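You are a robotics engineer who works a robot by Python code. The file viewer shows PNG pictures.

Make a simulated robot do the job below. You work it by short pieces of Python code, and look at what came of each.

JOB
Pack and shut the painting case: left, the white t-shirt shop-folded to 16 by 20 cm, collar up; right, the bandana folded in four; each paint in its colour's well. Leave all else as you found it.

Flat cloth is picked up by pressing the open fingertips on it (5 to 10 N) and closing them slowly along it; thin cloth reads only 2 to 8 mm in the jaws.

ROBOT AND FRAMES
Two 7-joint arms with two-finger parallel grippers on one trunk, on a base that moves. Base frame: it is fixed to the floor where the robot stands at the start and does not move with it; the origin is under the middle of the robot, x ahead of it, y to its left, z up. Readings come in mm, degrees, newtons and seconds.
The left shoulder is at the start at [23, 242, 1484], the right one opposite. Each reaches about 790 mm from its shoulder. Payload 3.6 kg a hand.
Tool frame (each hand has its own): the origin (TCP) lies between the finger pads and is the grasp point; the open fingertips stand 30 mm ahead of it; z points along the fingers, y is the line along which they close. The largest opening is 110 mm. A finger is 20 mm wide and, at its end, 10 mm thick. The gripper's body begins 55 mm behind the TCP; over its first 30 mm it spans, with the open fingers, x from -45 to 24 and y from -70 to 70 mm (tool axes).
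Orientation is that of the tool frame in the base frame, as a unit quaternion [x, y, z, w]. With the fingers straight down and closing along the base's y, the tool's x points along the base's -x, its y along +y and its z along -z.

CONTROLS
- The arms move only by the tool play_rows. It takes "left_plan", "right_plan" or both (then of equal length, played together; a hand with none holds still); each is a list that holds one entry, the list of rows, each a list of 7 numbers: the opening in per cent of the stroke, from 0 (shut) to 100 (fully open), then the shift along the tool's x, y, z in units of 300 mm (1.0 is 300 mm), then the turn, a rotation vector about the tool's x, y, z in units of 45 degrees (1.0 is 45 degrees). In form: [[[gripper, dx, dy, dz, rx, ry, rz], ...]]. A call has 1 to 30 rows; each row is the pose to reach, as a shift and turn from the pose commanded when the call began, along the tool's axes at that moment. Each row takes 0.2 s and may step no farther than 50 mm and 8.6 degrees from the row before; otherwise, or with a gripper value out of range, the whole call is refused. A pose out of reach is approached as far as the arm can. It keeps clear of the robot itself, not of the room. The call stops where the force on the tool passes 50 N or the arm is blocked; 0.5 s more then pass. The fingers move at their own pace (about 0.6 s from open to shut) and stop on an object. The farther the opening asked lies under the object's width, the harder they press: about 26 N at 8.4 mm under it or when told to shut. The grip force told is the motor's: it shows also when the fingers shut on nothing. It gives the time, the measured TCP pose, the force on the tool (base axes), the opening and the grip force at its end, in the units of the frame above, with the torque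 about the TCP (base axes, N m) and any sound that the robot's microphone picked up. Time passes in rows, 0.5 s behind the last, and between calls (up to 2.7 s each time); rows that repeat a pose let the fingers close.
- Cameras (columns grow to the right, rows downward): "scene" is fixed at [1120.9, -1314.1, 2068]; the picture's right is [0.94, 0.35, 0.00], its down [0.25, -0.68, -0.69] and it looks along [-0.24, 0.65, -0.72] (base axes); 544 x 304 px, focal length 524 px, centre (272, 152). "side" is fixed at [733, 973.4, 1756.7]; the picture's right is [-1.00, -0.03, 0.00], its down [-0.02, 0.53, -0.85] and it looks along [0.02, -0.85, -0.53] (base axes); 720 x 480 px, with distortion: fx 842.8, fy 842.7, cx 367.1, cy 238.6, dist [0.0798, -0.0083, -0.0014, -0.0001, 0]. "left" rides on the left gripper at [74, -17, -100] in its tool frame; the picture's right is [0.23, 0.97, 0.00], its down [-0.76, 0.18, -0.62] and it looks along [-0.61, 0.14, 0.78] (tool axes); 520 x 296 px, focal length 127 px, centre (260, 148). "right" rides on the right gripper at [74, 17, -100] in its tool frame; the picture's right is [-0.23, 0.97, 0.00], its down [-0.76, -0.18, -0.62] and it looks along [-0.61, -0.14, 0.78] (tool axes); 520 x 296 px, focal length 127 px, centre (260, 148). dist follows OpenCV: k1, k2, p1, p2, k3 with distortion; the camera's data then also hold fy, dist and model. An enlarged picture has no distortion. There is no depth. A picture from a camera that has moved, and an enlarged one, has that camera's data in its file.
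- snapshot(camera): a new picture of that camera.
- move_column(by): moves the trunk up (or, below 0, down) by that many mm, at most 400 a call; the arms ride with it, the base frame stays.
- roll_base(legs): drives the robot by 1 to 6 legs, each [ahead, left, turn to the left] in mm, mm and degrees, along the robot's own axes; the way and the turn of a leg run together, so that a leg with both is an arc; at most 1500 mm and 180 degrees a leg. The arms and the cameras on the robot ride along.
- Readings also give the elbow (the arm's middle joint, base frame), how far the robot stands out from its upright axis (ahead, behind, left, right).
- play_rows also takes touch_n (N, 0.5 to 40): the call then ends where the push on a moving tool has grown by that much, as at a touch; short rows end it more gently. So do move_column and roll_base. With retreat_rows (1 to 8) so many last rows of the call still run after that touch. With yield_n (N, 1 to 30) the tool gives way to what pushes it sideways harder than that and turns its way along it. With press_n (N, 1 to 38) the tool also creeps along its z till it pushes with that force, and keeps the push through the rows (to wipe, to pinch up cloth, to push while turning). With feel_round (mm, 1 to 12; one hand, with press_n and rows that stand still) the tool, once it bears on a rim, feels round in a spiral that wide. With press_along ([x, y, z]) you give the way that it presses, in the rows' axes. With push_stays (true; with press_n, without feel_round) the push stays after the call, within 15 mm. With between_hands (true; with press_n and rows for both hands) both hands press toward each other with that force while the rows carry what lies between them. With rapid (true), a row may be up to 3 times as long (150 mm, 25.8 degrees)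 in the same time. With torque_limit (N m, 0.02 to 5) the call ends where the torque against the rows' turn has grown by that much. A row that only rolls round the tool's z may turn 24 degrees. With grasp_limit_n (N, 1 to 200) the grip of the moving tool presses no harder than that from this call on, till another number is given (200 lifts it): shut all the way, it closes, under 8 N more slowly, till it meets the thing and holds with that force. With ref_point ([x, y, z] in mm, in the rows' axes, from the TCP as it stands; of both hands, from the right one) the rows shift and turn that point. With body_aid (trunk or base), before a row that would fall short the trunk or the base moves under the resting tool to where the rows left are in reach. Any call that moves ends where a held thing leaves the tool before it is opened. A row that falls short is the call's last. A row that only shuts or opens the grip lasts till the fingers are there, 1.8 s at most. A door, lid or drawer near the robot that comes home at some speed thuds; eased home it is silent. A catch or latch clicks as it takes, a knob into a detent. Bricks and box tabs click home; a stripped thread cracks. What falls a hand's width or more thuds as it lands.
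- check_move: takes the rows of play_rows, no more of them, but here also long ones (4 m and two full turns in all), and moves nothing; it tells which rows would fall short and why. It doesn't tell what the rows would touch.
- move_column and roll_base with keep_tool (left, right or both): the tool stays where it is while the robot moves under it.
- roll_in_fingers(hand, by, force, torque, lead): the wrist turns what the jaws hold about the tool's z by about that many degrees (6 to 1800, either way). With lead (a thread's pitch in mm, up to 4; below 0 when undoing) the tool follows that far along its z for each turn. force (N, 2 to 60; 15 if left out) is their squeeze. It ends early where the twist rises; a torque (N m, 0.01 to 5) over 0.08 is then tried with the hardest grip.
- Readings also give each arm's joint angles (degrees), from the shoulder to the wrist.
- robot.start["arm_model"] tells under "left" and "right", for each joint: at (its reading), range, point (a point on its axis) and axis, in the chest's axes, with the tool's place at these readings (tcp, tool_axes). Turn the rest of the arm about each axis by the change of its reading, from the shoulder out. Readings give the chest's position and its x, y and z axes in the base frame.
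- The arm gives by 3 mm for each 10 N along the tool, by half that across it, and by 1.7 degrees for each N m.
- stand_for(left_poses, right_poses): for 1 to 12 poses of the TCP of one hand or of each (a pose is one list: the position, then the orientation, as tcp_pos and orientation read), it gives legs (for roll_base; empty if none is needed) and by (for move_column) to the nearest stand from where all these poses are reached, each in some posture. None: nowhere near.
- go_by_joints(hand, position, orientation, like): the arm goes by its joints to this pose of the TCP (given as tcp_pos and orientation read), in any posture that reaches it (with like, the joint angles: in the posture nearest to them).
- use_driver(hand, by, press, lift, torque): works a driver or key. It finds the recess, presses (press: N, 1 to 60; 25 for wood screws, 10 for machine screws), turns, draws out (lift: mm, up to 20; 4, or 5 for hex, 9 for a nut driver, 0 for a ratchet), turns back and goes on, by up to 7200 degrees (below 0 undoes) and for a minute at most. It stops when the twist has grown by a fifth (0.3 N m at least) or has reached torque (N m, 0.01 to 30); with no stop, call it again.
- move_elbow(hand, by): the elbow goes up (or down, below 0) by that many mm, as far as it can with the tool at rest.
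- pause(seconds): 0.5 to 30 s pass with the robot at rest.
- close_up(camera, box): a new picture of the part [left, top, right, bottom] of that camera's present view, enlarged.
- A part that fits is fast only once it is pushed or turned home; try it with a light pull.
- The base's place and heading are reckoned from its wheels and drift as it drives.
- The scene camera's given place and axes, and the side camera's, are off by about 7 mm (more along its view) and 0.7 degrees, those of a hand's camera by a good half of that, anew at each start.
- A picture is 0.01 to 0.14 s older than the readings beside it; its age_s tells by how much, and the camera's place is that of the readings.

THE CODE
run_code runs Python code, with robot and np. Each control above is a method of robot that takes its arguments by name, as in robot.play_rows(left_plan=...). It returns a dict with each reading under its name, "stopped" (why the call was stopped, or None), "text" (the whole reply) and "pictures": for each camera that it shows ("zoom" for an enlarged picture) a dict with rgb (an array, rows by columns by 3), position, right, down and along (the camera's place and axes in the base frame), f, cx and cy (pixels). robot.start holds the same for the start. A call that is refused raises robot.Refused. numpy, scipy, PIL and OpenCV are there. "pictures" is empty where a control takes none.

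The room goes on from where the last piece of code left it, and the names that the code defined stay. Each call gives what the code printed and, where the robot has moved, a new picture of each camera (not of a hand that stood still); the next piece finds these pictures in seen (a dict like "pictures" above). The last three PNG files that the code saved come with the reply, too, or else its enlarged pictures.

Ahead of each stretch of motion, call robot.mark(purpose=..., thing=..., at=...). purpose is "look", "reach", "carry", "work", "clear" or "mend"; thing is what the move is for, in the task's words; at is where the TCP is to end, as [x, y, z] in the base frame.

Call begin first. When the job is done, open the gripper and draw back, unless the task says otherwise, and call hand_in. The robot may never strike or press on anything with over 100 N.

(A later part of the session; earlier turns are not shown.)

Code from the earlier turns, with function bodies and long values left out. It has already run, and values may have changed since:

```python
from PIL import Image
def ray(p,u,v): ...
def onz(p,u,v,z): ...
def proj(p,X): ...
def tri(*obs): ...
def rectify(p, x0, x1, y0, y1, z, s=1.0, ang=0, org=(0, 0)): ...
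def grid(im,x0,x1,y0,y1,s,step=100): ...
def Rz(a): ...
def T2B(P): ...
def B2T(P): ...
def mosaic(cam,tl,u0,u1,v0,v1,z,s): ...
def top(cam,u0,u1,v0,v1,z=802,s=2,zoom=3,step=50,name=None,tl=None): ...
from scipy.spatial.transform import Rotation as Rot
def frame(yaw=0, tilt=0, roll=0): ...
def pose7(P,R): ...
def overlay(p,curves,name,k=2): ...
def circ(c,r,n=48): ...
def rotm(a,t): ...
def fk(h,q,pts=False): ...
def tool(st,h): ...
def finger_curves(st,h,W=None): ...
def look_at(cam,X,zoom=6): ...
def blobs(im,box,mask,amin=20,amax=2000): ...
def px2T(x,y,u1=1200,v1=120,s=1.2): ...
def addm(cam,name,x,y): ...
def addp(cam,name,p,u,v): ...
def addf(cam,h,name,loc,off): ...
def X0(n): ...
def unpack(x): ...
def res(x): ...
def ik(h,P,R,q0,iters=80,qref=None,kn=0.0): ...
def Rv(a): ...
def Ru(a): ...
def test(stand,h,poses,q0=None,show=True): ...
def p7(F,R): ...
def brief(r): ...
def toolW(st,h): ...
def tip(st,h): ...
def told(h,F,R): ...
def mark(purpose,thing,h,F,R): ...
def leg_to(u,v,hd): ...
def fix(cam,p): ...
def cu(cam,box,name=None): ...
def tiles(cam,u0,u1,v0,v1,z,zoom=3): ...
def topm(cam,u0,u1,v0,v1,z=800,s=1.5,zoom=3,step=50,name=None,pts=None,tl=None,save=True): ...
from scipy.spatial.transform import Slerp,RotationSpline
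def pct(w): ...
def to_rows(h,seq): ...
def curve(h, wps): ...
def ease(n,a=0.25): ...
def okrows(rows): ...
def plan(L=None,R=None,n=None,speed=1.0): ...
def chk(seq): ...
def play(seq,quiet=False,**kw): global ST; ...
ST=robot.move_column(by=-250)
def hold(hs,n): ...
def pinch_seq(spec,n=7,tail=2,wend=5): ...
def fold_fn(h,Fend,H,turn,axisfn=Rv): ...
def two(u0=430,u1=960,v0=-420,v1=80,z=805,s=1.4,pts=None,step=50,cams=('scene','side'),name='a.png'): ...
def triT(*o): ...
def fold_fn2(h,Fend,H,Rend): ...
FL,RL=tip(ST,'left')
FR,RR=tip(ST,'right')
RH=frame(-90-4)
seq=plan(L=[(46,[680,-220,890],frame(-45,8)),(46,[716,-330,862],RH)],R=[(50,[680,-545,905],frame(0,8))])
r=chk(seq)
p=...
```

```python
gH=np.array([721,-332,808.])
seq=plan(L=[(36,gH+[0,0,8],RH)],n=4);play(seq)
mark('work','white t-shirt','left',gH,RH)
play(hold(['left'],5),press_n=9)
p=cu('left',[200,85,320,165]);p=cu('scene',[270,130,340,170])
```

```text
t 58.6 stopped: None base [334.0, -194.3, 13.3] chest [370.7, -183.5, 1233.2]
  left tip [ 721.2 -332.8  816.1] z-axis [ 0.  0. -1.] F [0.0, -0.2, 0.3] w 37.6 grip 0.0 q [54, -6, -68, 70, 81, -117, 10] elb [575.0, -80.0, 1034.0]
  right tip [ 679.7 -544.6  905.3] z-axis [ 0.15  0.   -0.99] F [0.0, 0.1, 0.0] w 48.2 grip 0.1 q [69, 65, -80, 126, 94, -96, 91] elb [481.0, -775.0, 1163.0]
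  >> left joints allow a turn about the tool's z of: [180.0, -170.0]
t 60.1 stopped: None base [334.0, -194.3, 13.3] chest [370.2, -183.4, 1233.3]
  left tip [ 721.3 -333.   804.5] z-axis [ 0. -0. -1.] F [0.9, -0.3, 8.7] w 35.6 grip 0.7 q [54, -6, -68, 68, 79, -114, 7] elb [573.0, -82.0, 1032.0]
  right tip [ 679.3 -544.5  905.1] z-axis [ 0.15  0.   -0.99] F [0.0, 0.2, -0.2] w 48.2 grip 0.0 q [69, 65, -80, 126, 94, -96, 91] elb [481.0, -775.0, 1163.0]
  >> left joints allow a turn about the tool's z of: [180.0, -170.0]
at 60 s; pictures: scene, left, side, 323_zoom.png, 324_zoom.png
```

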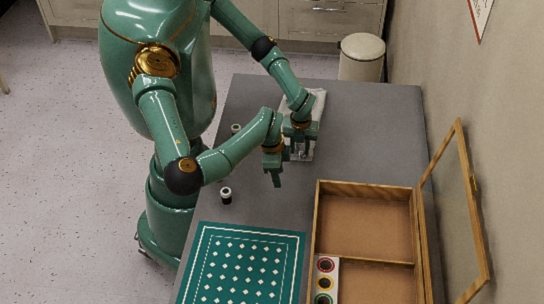

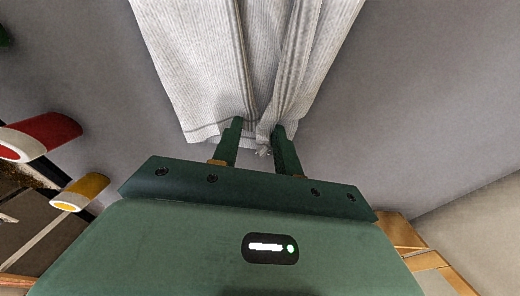

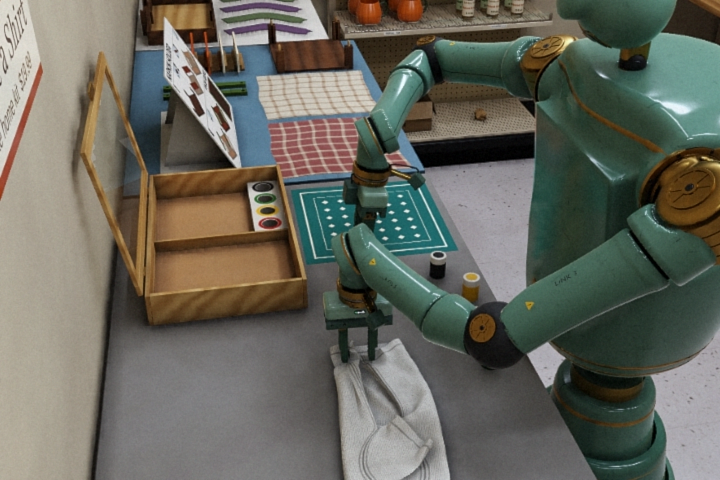

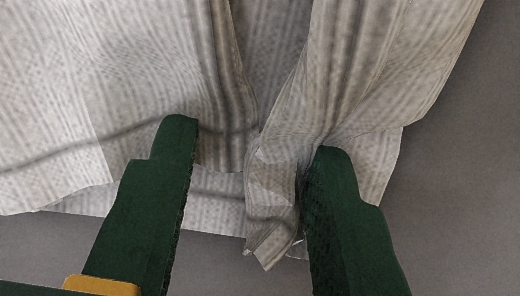

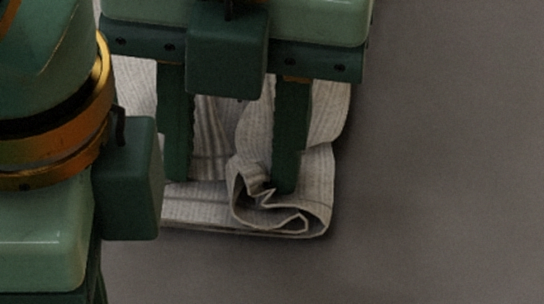

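```python
play(pinch_seq({'left':[-.6,.04,0]},n=6,tail=1,wend=8),press_n=9)
p=cu('left',[200,85,320,165]);p=cu('scene',[270,130,340,170]);p=cu('side',[300,320,440,410])
```

```text
t 66.6 stopped: None base [334.0, -194.3, 13.3] chest [370.2, -183.5, 1233.3]
  left tip [ 713.9 -332.7  804.2] z-axis [ 0.01 -0.01 -1.  ] F [1.2, 0.0, 10.9] w 7.3 grip 4.6 q [53, -5, -69, 70, 79, -115, 9] elb [569.0, -77.0, 1027.0]
  right tip [ 679.3 -544.6  905.3] z-axis [ 0.15  0.   -0.99] F [0.1, 0.1, -0.2] w 48.2 grip 0.0 q [69, 65, -80, 126, 94, -96, 91] elb [481.0, -775.0, 1163.0]
  >> left joints allow a turn about the tool's z of: [180.0, -170.0]
at 67 s; pictures: scene, left, side, 327_zoom.png, 328_zoom.png, 329_zoom.png
```

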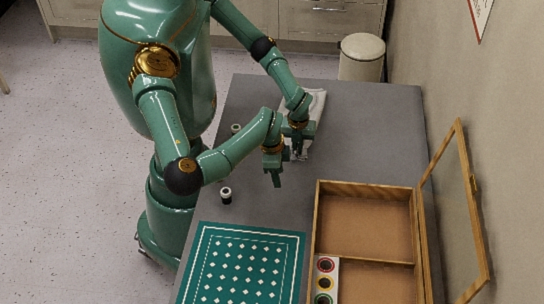

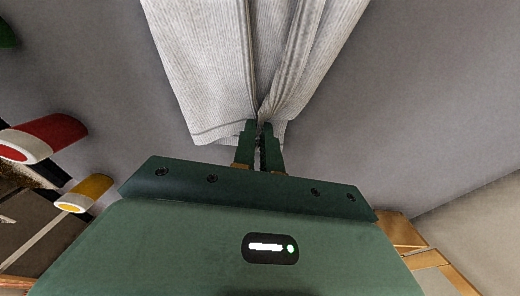

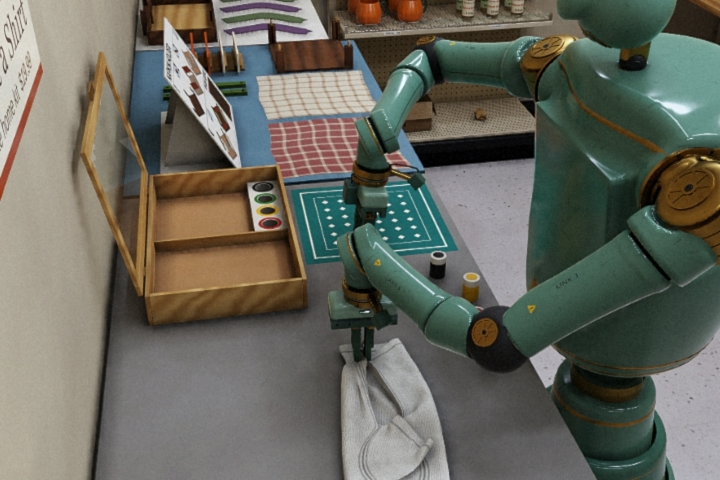

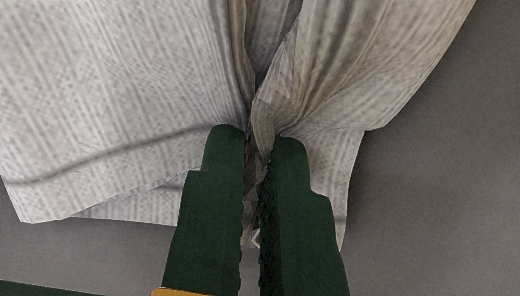

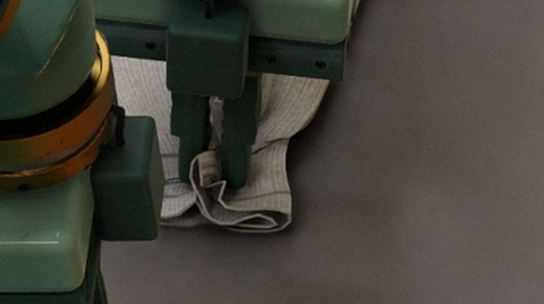

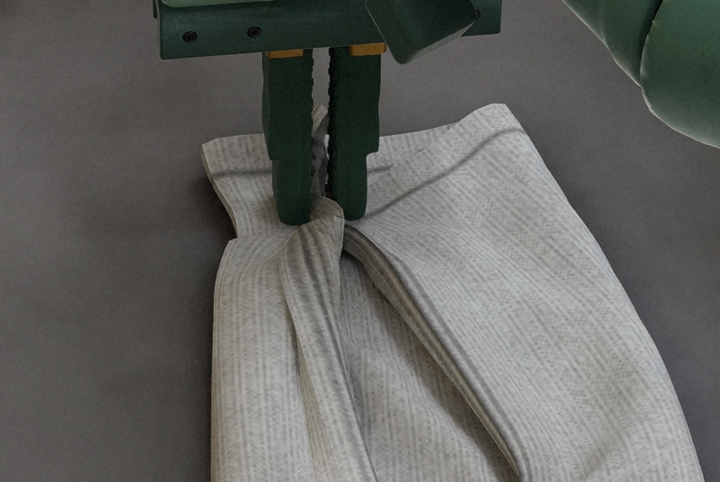

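```python
Rend=Ru(-58)@frame(-97)
fH=fold_fn2('left',[728,-82,834],102,Rend)
ss=ease(20,.15)
r=chk({'left':[fH(s) for s in ss]})
if 'every row' in r['text']:
    mark('work','white t-shirt','left',*fH(1)[1:]);play({'left':[fH(s) for s in ss[:9]]})
    p=cu('side',[290,310,490,480]);p=cu('scene',[255,70,375,170]);p=cu('right',[330,10,520,150])
```

```text
20 rows: every row is in reach
t 68.9 stopped: None base [334.0, -194.3, 13.3] chest [370.4, -183.4, 1233.8]
  left tip [ 719.6 -226.5  913.9] z-axis [ 0.01 -0.44 -0.9 ] F [0.0, -0.3, 0.4] w 4.4 grip 26.1 q [47, 24, -48, 106, 98, -110, 0] elb [544.0, 85.0, 1021.0]
  right tip [ 679.5 -544.7  905.1] z-axis [ 0.15  0.   -0.99] F [-0.1, 0.2, 0.1] w 48.2 grip 0.0 q [69, 65, -80, 126, 94, -96, 91] elb [480.0, -775.0, 1163.0]
  >> left joints allow a turn about the tool's z of: [170.0, -170.0]
at 69 s; pictures: scene, left, side, 333_zoom.png, 334_zoom.png, 335_zoom.png
```

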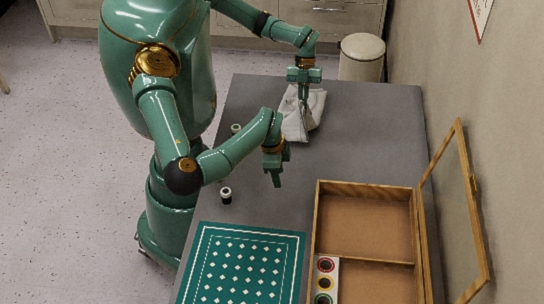

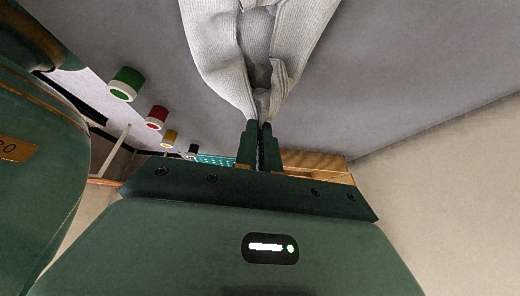

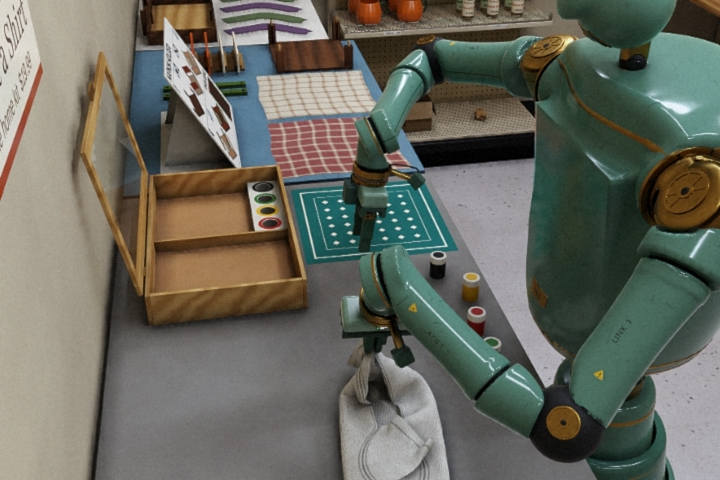

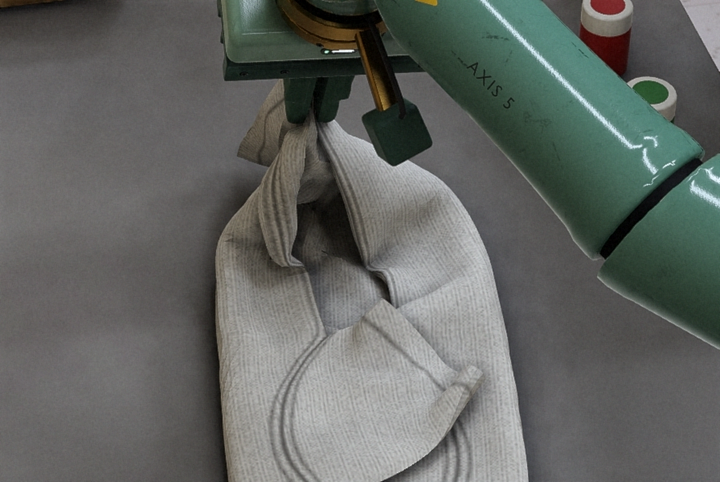

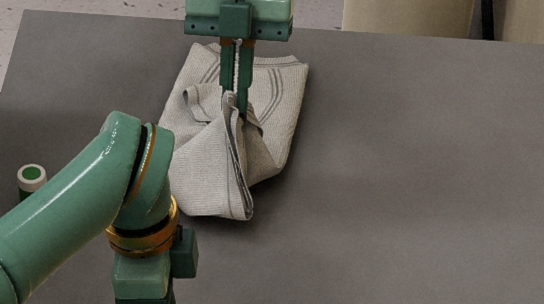

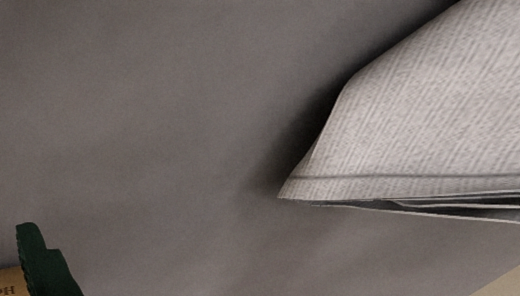

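```python
p=cu('scene',[262,85,342,150]);Image.fromarray(p['rgb']).resize((1088,608),Image.BICUBIC).save('a.png')
p=cu('right',[260,0,520,200]);Image.fromarray(p['rgb']).resize((1040,592),Image.BICUBIC).save('b.png')
p=cu('left',[150,0,370,150]);Image.fromarray(p['rgb']).resize((1040,592),Image.BICUBIC).save('c.png')
```

```text
at 69 s; pictures: a.png, b.png, c.png
```

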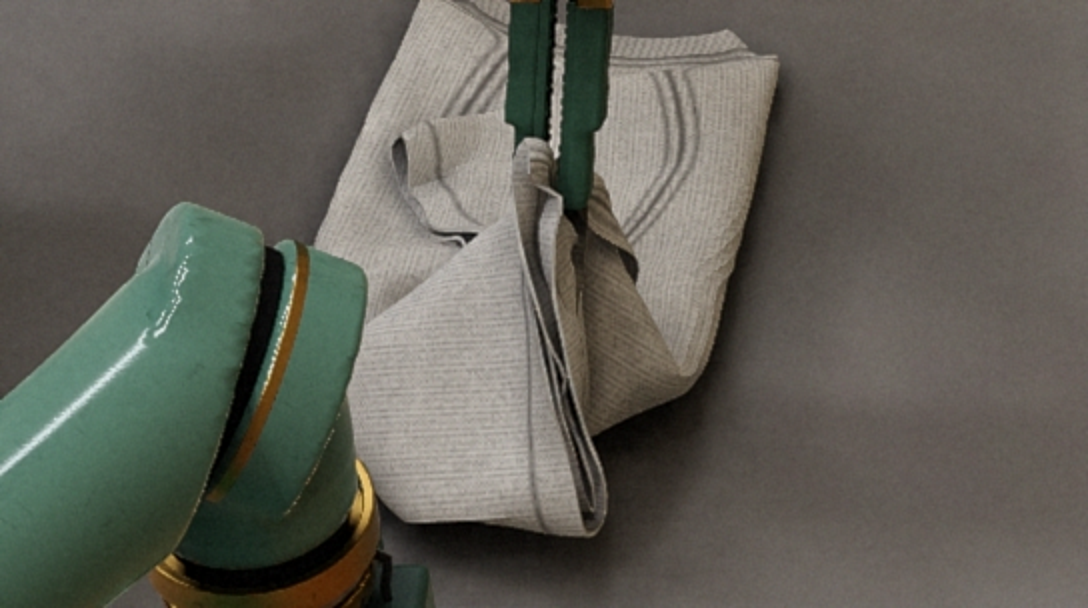

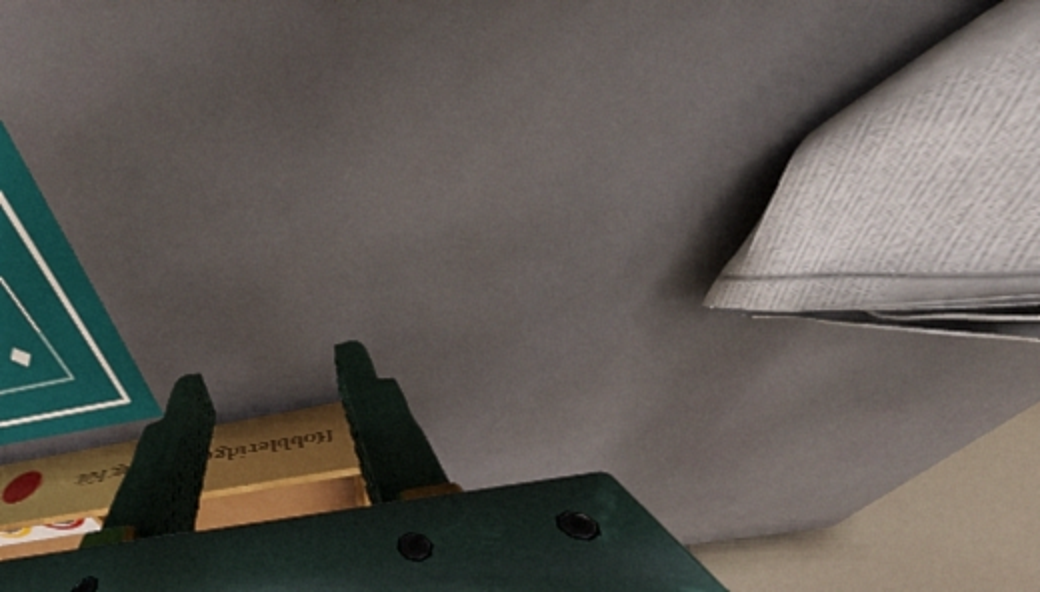

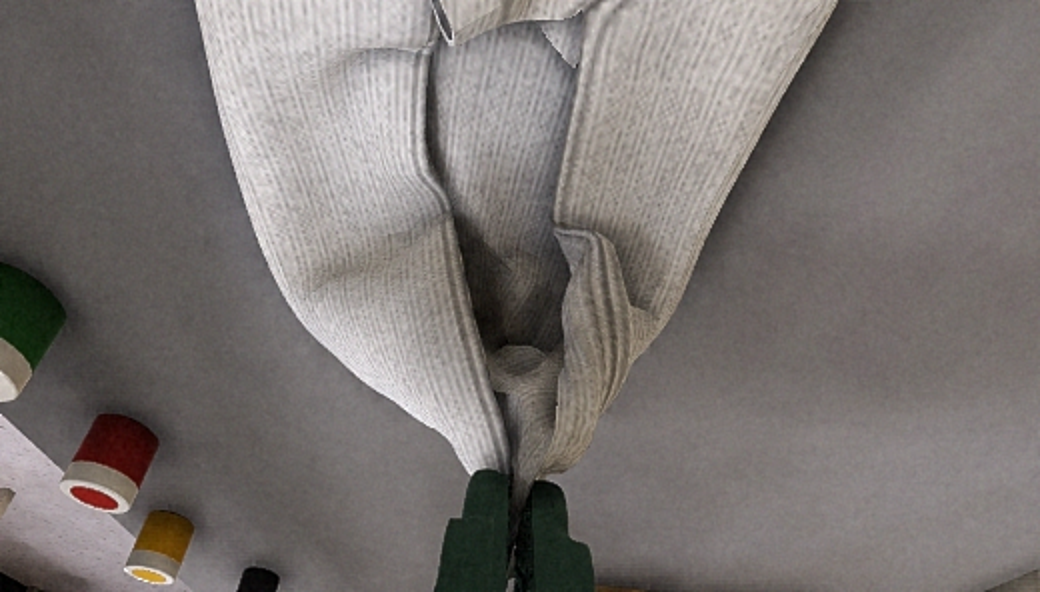

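```python
mark('mend','white t-shirt','left',[712,-352,818],RH)
seq=plan(L=[(0,[716,-272,892],Ru(-17)@RH),(0,[713,-315,856],Ru(-8)@RH),(0,[711,-350,820],RH)],n=10);play(seq)
p=cu('scene',[258,105,348,175]);Image.fromarray(p['rgb']).resize((1088,608),Image.BICUBIC).save('a.png')
p=cu('side',[290,310,490,480]);Image.fromarray(p['rgb']).save('b.png')
p=cu('right',[300,0,520,150]);Image.fromarray(p['rgb']).resize((1040,592),Image.BICUBIC).save('c.png')
```

```text
t 71.7 stopped: None base [334.0, -194.3, 13.3] chest [370.5, -183.3, 1233.8]
  left tip [ 710.9 -349.5  818.9] z-axis [ 0.  0. -1.] F [0.1, 0.5, 0.5] w 4.4 grip 26.6 q [56, -8, -71, 69, 82, -116, 12] elb [578.0, -92.0, 1041.0]
  right tip [ 679.6 -544.6  905.1] z-axis [ 0.15  0.   -0.99] F [-0.2, 0.2, 0.0] w 48.2 grip 0.1 q [69, 65, -80, 126, 94, -96, 91] elb [480.0, -775.0, 1163.0]
  >> left joints allow a turn about the tool's z of: [180.0, -160.0]
at 72 s; pictures: scene, left, side, a.png, b.png, c.png
```

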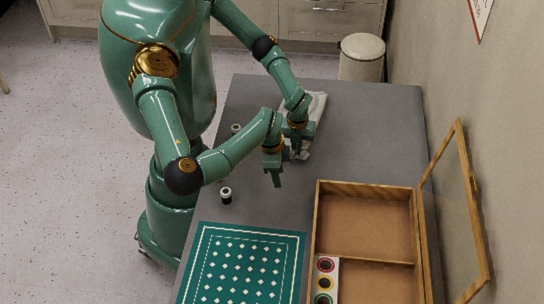

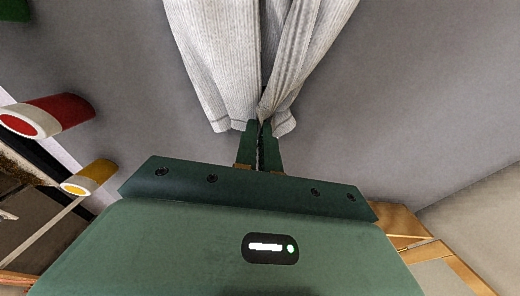

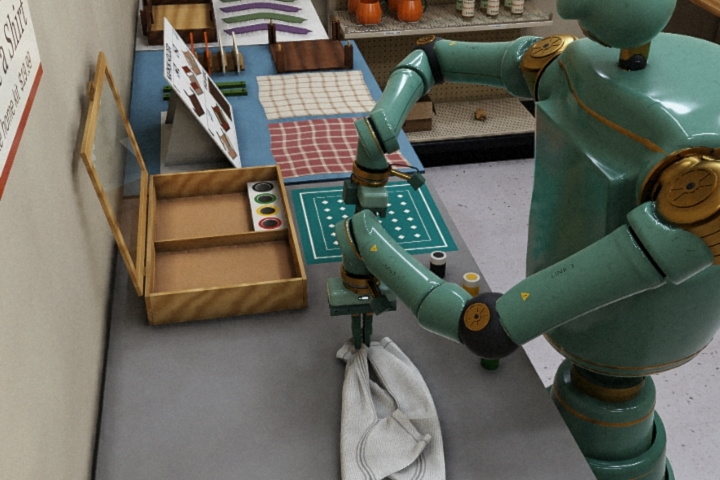

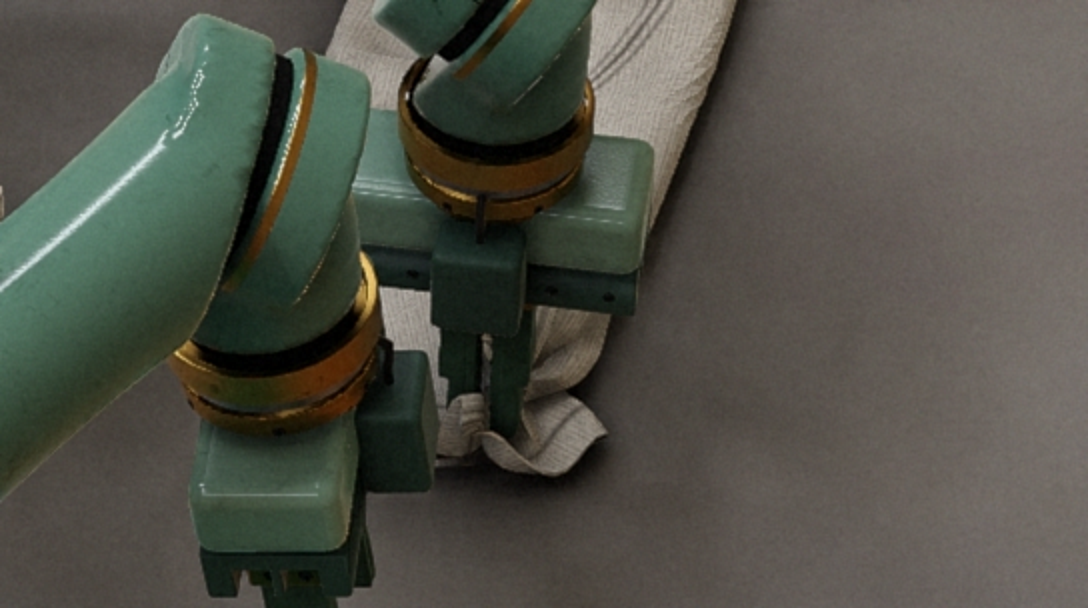

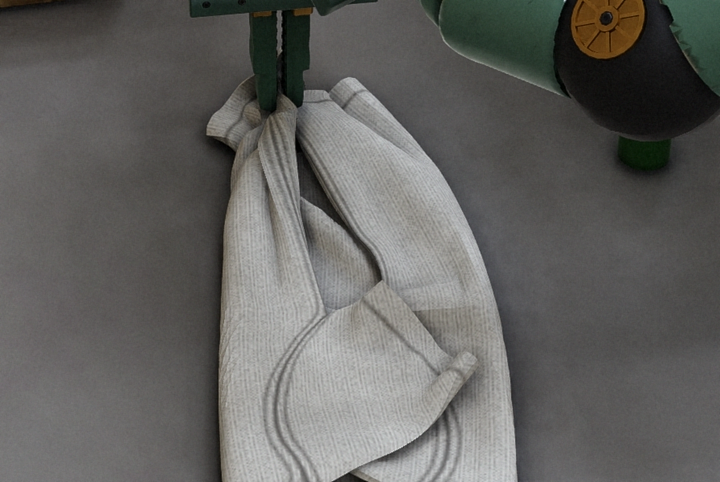

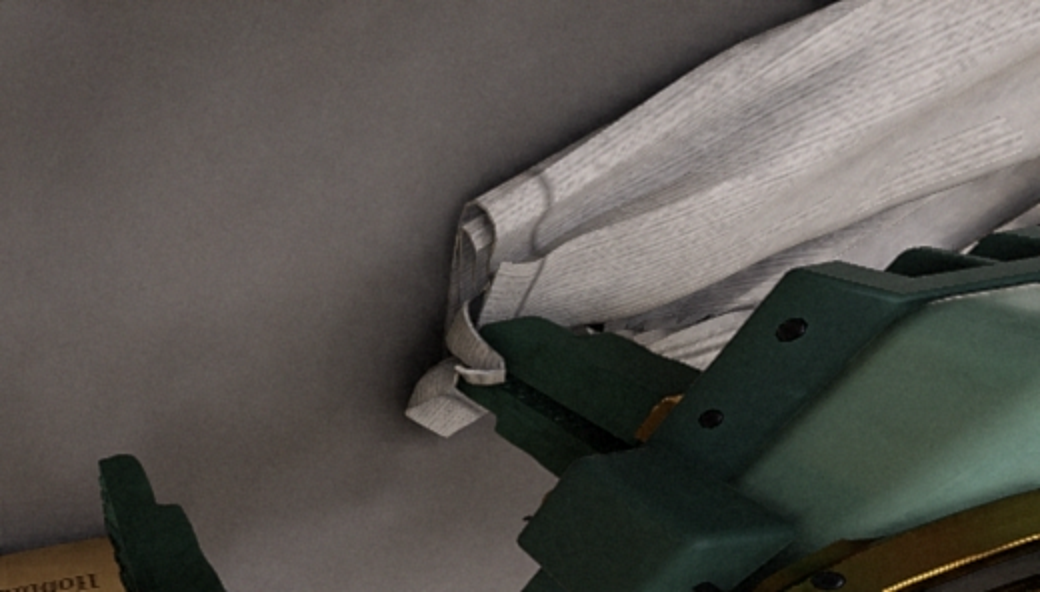

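```python
F,R=tip(ST,'left')
play({'left':[(0,F+[0,-2,-5],R),(0,F+[0,-3,-9],R)]},touch_n=3)
F,R=tip(ST,'left')
play({'left':[(0,F,R),(0,F,R)]+[(w,F+[w*.12,0,0],R) for w in(12,20,28,36,44,52)]},press_n=3)
F,R=tip(ST,'left')
seq=plan(L=[(52,F+[1,2,22],R),(40,[756,-300,872],Ru(-25)@RH)],n=7);play(seq)
two(u0=600,u1=820,v0=-420,v1=-200,z=810,s=2.4,step=20,name='a.png',cams=('left','scene','side'))
p=cu('scene',[265,125,340,175]);Image.fromarray(p['rgb']).resize((1088,608),Image.BICUBIC).save('b.png')
p=cu('right',[330,0,470,130]);Image.fromarray(p['rgb']).resize((1040,592),Image.BICUBIC).save('c.png')
```

```text
t 72.6 stopped: None base [334.0, -194.3, 13.3] chest [370.4, -183.4, 1233.8]
  left tip [ 710.7 -352.8  810.8] z-axis [ 0.  0. -1.] F [0.1, 0.5, 1.9] w 4.4 grip 26.2 q [55, -9, -71, 66, 81, -114, 10] elb [574.0, -97.0, 1040.0]
  right tip [ 679.6 -544.7  905.1] z-axis [ 0.15  0.   -0.99] F [-0.1, 0.1, 0.0] w 48.2 grip 0.0 q [69, 65, -80, 126, 94, -96, 91] elb [480.0, -775.0, 1163.0]
  >> left joints allow a turn about the tool's z of: [180.0, -160.0]
t 75.4 stopped: None base [334.0, -194.3, 13.3] chest [370.4, -183.5, 1233.8]
  left tip [ 717.4 -352.8  805.5] z-axis [ 0.    0.01 -1.  ] F [0.4, 0.0, 2.2] w 51.7 grip 0.0 q [56, -10, -71, 64, 79, -112, 8] elb [575.0, -101.0, 1042.0]
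  right tip [ 679.5 -544.7  905. ] z-axis [ 0.15  0.   -0.99] F [-0.1, 0.0, -0.1] w 48.2 grip 0.2 q [69, 65, -80, 126, 94, -96, 91] elb [480.0, -775.0, 1163.0]
  >> left joints allow a turn about the tool's z of: [180.0, -170.0]
t 77.3 stopped: None base [334.0, -194.3, 13.3] chest [370.6, -183.5, 1233.8]
  left tip [ 756.5 -299.4  870.5] z-axis [ 0.   -0.43 -0.9 ] F [-0.1, -0.2, 0.5] w 40.7 grip 0.1 q [50, 11, -54, 86, 87, -101, -8] elb [568.0, 12.0, 1021.0]
  right tip [ 679.6 -544.8  905. ] z-axis [ 0.15  0.   -0.99] F [-0.2, 0.1, 0.0] w 48.2 grip 0.1 q [69, 65, -80, 126, 94, -96, 91] elb [480.0, -775.0, 1163.0]
  >> left joints allow a turn about the tool's z of: [160.0, -180.0]
at 77 s; pictures: scene, left, side, a.png, b.png, c.png
```

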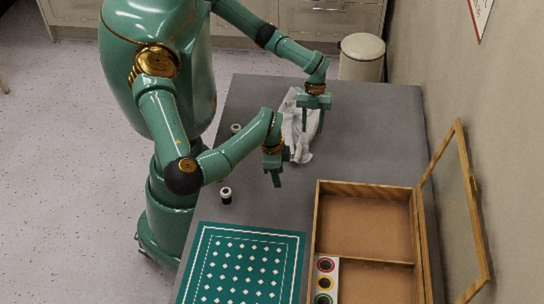

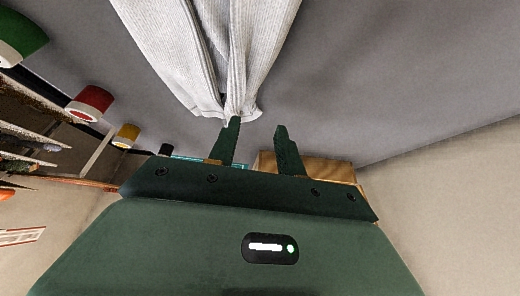

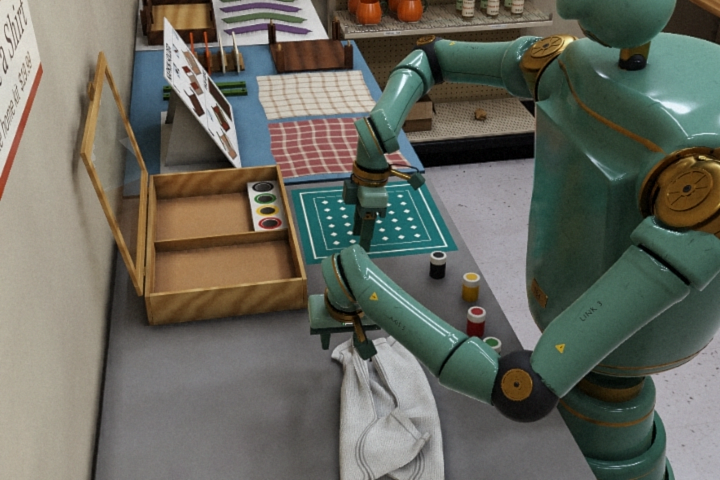

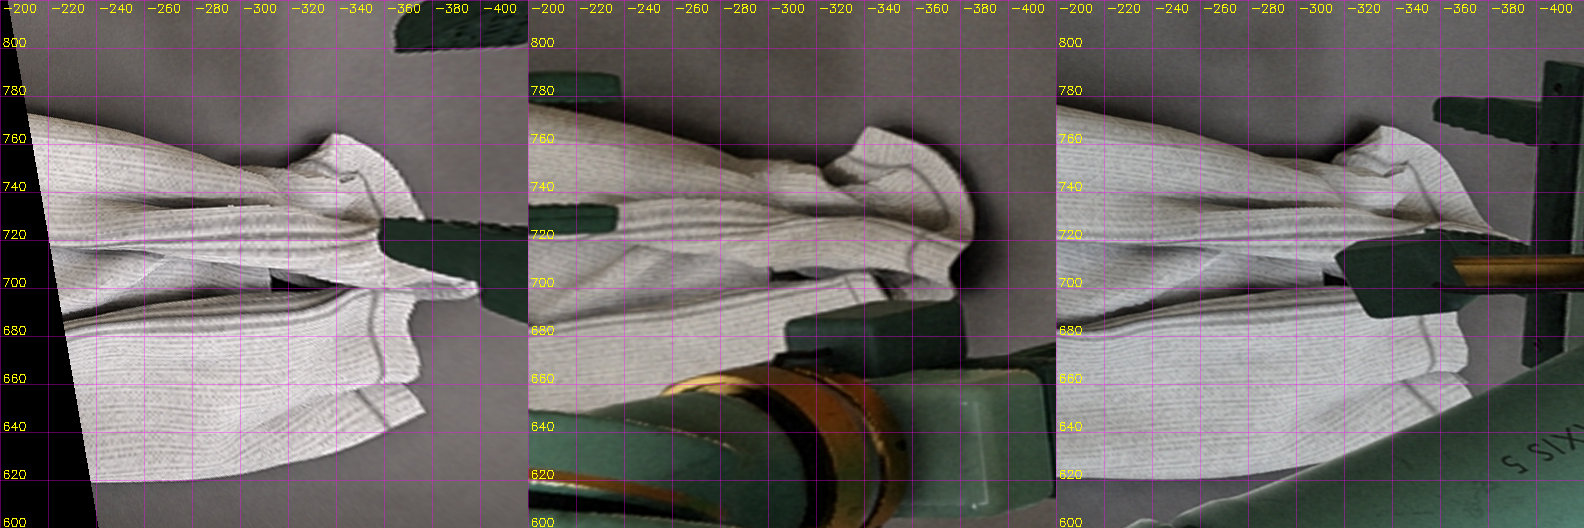

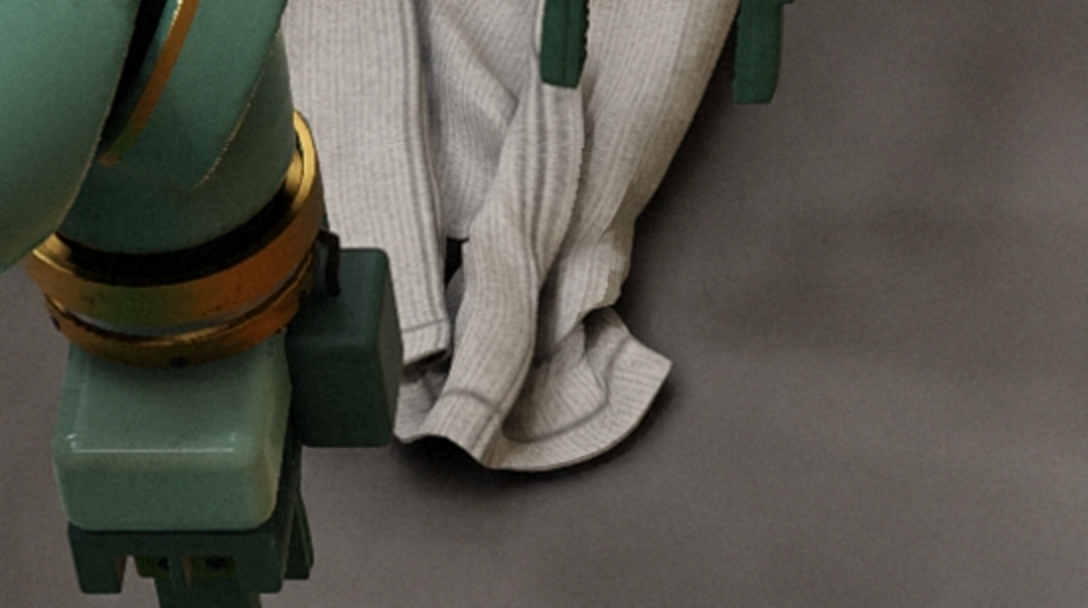

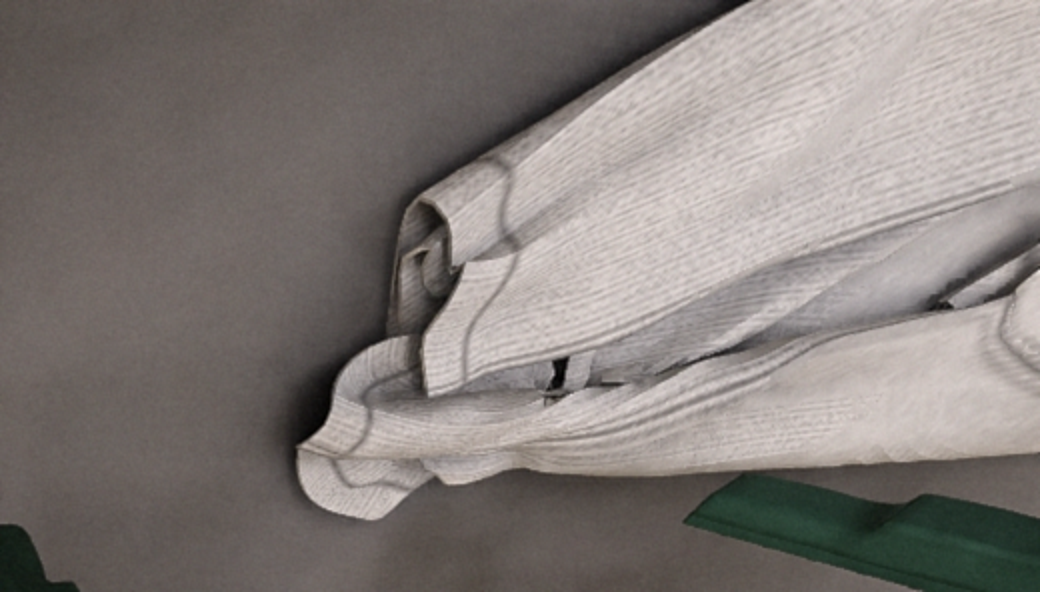

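```python
pc=fix('scene',cu('scene',[265,125,340,175]));pr=fix('right',cu('right',[330,0,470,130]));pl=fix('left',cu('left',[180,60,290,140]));ps=fix('side',cu('side',[310,320,420,390]))
Image.fromarray(pl['rgb']).resize((1040,592),Image.BICUBIC).save('a.png');Image.fromarray(ps['rgb']).save('b.png')
print('far lobe tip',triT((pc,671/2,361/2),(pr,378/2,518/2)))
print('far lobe root',triT((pc,610/2,308/2),(pr,432/2,478/2)))
print('hem kink',triT((pc,487/2,466/2),(pr,299/2,447/2)))
print('near flap corner',triT((pc,445/2,352/2),(pr,428/2,394/2)))
RLs=Ru(-22)@frame(-94);RRs=Rv(15)@Ru(42)@frame(86)
gl=np.array([755,-346,808.]);gr=np.array([652,-364,812.])
for RRs_ in (RRs,Rv(22)@Ru(30)@frame(86)):
  for RRe in (Rv(15)@Ru(8)@frame(83),Rv(22)@Ru(-5)@frame(83)):
    seq={'left':[(40,gl+[0,15,40],RLs),(40,gl,RLs),(0,[772,-215,915],Ru(-38)@frame(-95)),(0,[785,-75,835],Ru(-55)@frame(-97))],
     'right':[(36,gr+[0,-30,40],RRs_),(36,gr,RRs_),(0,[638,-215,915],Slerp([0,1],Rot.from_matrix([RRs_,RRe]))(.5).as_matrix()),(0,[650,-65,835],RRe)]}
    chk(seq)
```

```text
far lobe tip (array([ 767.1, -347. ,  816.1]), [0.1, 0.1])
far lobe root (array([ 749.4, -334.8,  820.5]), [1.3, 1.3])
hem kink (array([ 721.3, -392.7,  819.9]), [0.9, 0.9])
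near flap corner (array([ 707. , -360.3,  828.1]), [0.8, 0.8])
4 rows: every row is in reach
4 rows: right hand would fall short: row 4 (row 4: joint 2 at its end (1 is at the shoulder); short by 20.0 mm and 3.0 degrees; no clear posture reaches the last pose from here; it does with the base 71.0 mm ahead and 71.0 to the left; it does with the tool turned by [28.0, 3.0, 11.0] degrees about the base axes; with body_aid the robot looks for a place from which the rows are in reach)
4 rows: every row is in reach
4 rows: right hand would fall short: row 4 (row 4: joint 2 at its end (1 is at the shoulder); short by 21.0 mm and 2.0 degrees; no clear posture reaches the last pose from here; it does with the base 71.0 mm ahead and 71.0 to the left; it does with the tool turned by [28.0, 3.0, 11.0] degrees about the base axes; with body_aid the robot looks for a place from which the rows are in reach)
at 77 s; pictures: scene, side, a.png, b.png
```

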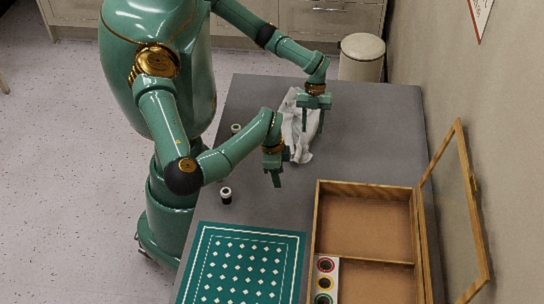

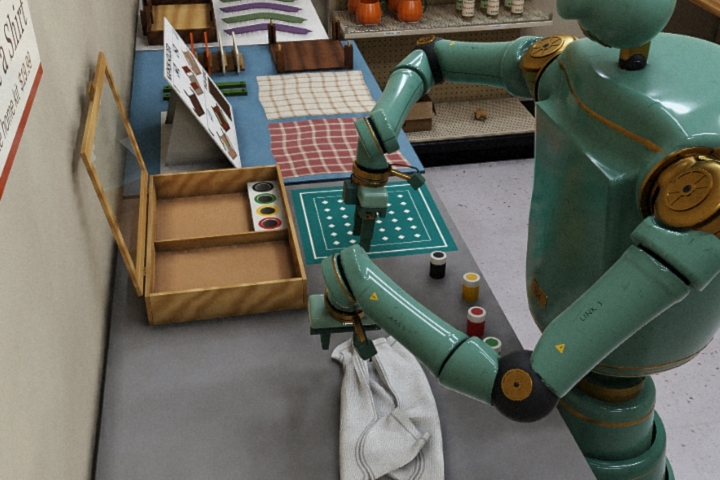

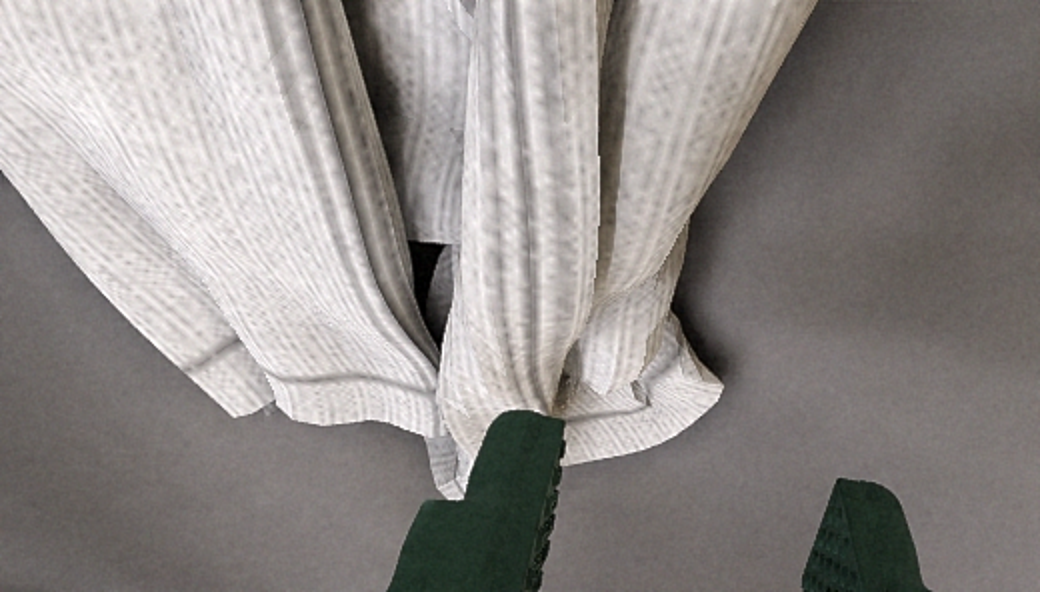

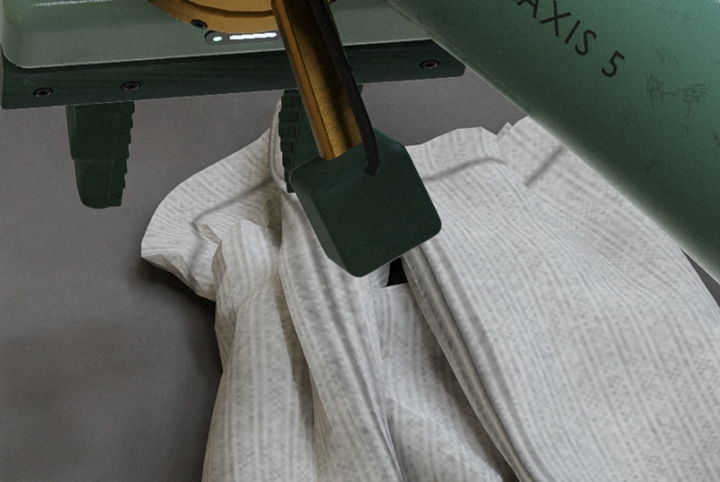

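```python
RLs=Ru(-20)@frame(-85);RRs=Rv(15)@Ru(40)@frame(100)
gl=np.array([757,-349,807.]);gr=np.array([650,-360,813.])
zl=B2T(RLs[:,2]);zr=B2T(RRs[:,2])
seq=plan(L=[(32,gl-zl*35,RLs),(32,gl-zl*8,RLs)],R=[(30,[655,-450,880],Rv(13)@Ru(25)@frame(70)),(30,gr-zr*40,RRs),(30,gr-zr*12,RRs)])
r=chk(seq)
if 'every row' in r['text']:
    mark('reach','white t-shirt','right',gr,RRs);play(seq)
    a=cu('left',[200,85,320,165]);b=cu('right',[200,85,320,165]);Image.fromarray(np.hstack([a['rgb'],b['rgb']])).save('a.png')
    Image.fromarray(cu('scene',[260,125,335,175])['rgb']).resize((1088,608),Image.BICUBIC).save('b.png')
```

```text
18 rows: every row is in reach
t 81.2 stopped: None base [334.0, -194.3, 13.3] chest [370.6, -183.4, 1233.2]
  left tip [ 756.4 -346.   814.7] z-axis [ 0.   -0.34 -0.94] F [-0.2, -0.1, 0.5] w 31.7 grip 0.1 q [51, 0, -59, 70, 77, -95, -3] elb [568.0, -48.0, 1019.0]
  right tip [ 646.9 -368.4  821.3] z-axis [ 0.19  0.64 -0.74] F [0.1, 0.0, 0.1] w 30.1 grip 0.0 q [48, 55, -84, 118, 68, -38, -34] elb [474.0, -745.0, 1084.0]
  >> left joints allow a turn about the tool's z of: [170.0, -180.0] | right joints allow a turn about the tool's z of: [220.0, -240.0]
at 81 s; pictures: scene, right, left, side, a.png, b.png
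```

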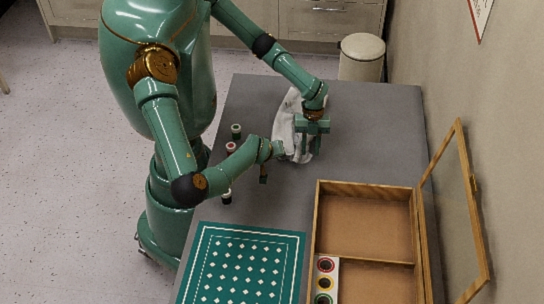

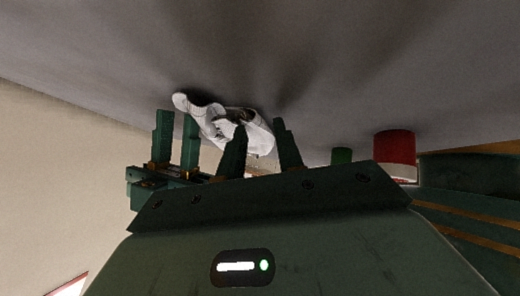

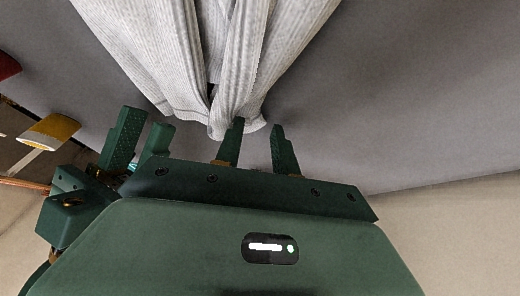

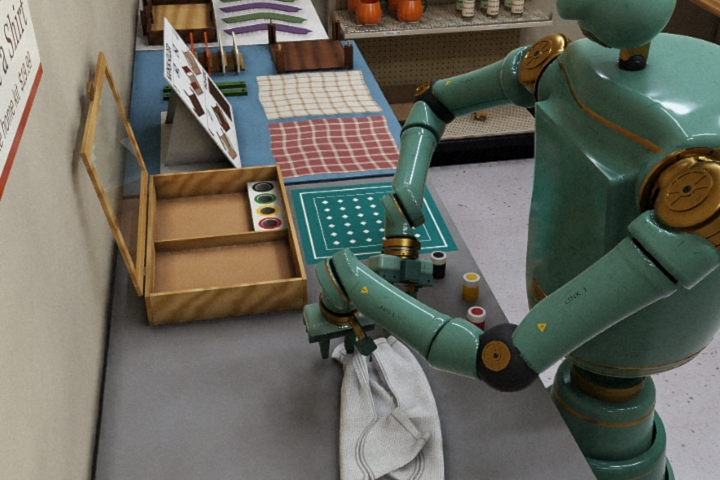

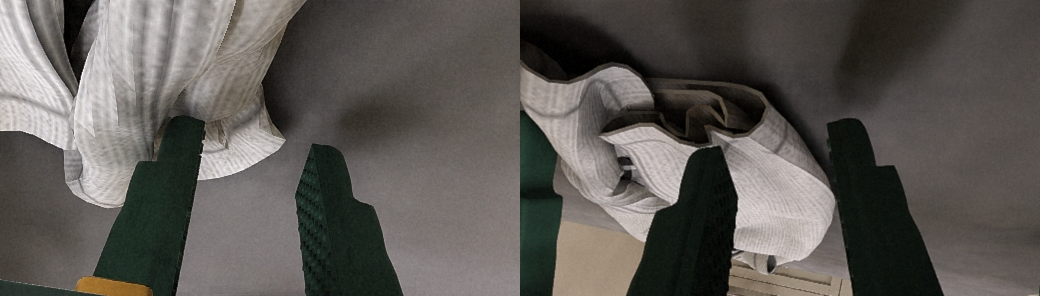

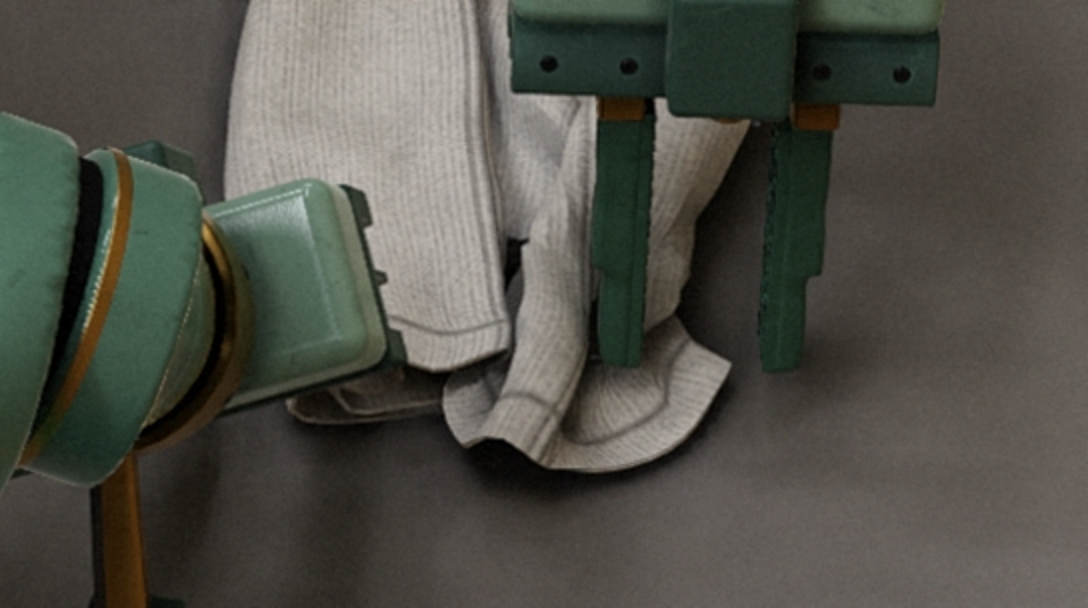

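```python
gr=np.array([656,-359,815.]);gl=np.array([755,-349,808.])
play(plan(L=[(32,gl,RLs)],R=[(40,gr-zr*3+[0,0,1],RRs),(40,gr,RRs)],n=4))
mark('mend','white t-shirt','right',gr,RRs)
play(hold(['left','right'],2),press_n=4)
a=cu('left',[200,85,320,165]);b=cu('right',[200,85,320,165]);Image.fromarray(np.hstack([a['rgb'],b['rgb']])).save('a.png')
```

```text
t 82.5 stopped: None base [334.0, -194.3, 13.3] chest [370.6, -183.3, 1233.2]
  left tip [ 755.1 -349.   808.2] z-axis [ 0.   -0.34 -0.94] F [-0.1, 0.2, 1.5] w 31.7 grip 0.1 q [50, -1, -59, 69, 76, -94, -4] elb [566.0, -51.0, 1018.0]
  right tip [ 655.4 -358.9  815.7] z-axis [ 0.2   0.64 -0.74] F [0.1, 0.0, 0.1] w 40.0 grip 0.1 q [48, 53, -83, 116, 66, -38, -34] elb [481.0, -736.0, 1076.0]
  >> left joints allow a turn about the tool's z of: [170.0, -180.0] | right joints allow a turn about the tool's z of: [220.0, -240.0]
t 83.1 stopped: None base [334.0, -194.3, 13.3] chest [370.3, -183.5, 1233.3]
  left tip [ 754.8 -349.3  807.4] z-axis [ 0.   -0.34 -0.94] F [0.2, 0.6, 2.8] w 31.5 grip 0.1 q [50, -1, -59, 69, 76, -93, -4] elb [566.0, -52.0, 1018.0]
  right tip [ 656.  -358.1  814.1] z-axis [ 0.2   0.64 -0.74] F [0.7, -1.3, 2.3] w 39.8 grip 0.1 q [48, 52, -83, 116, 66, -38, -34] elb [482.0, -735.0, 1075.0]
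  >> left joints allow a turn about the tool's z of: [170.0, -180.0] | right joints allow a turn about the tool's z of: [220.0, -250.0]
at 83 s; pictures: scene, right, left, side, a.png
```

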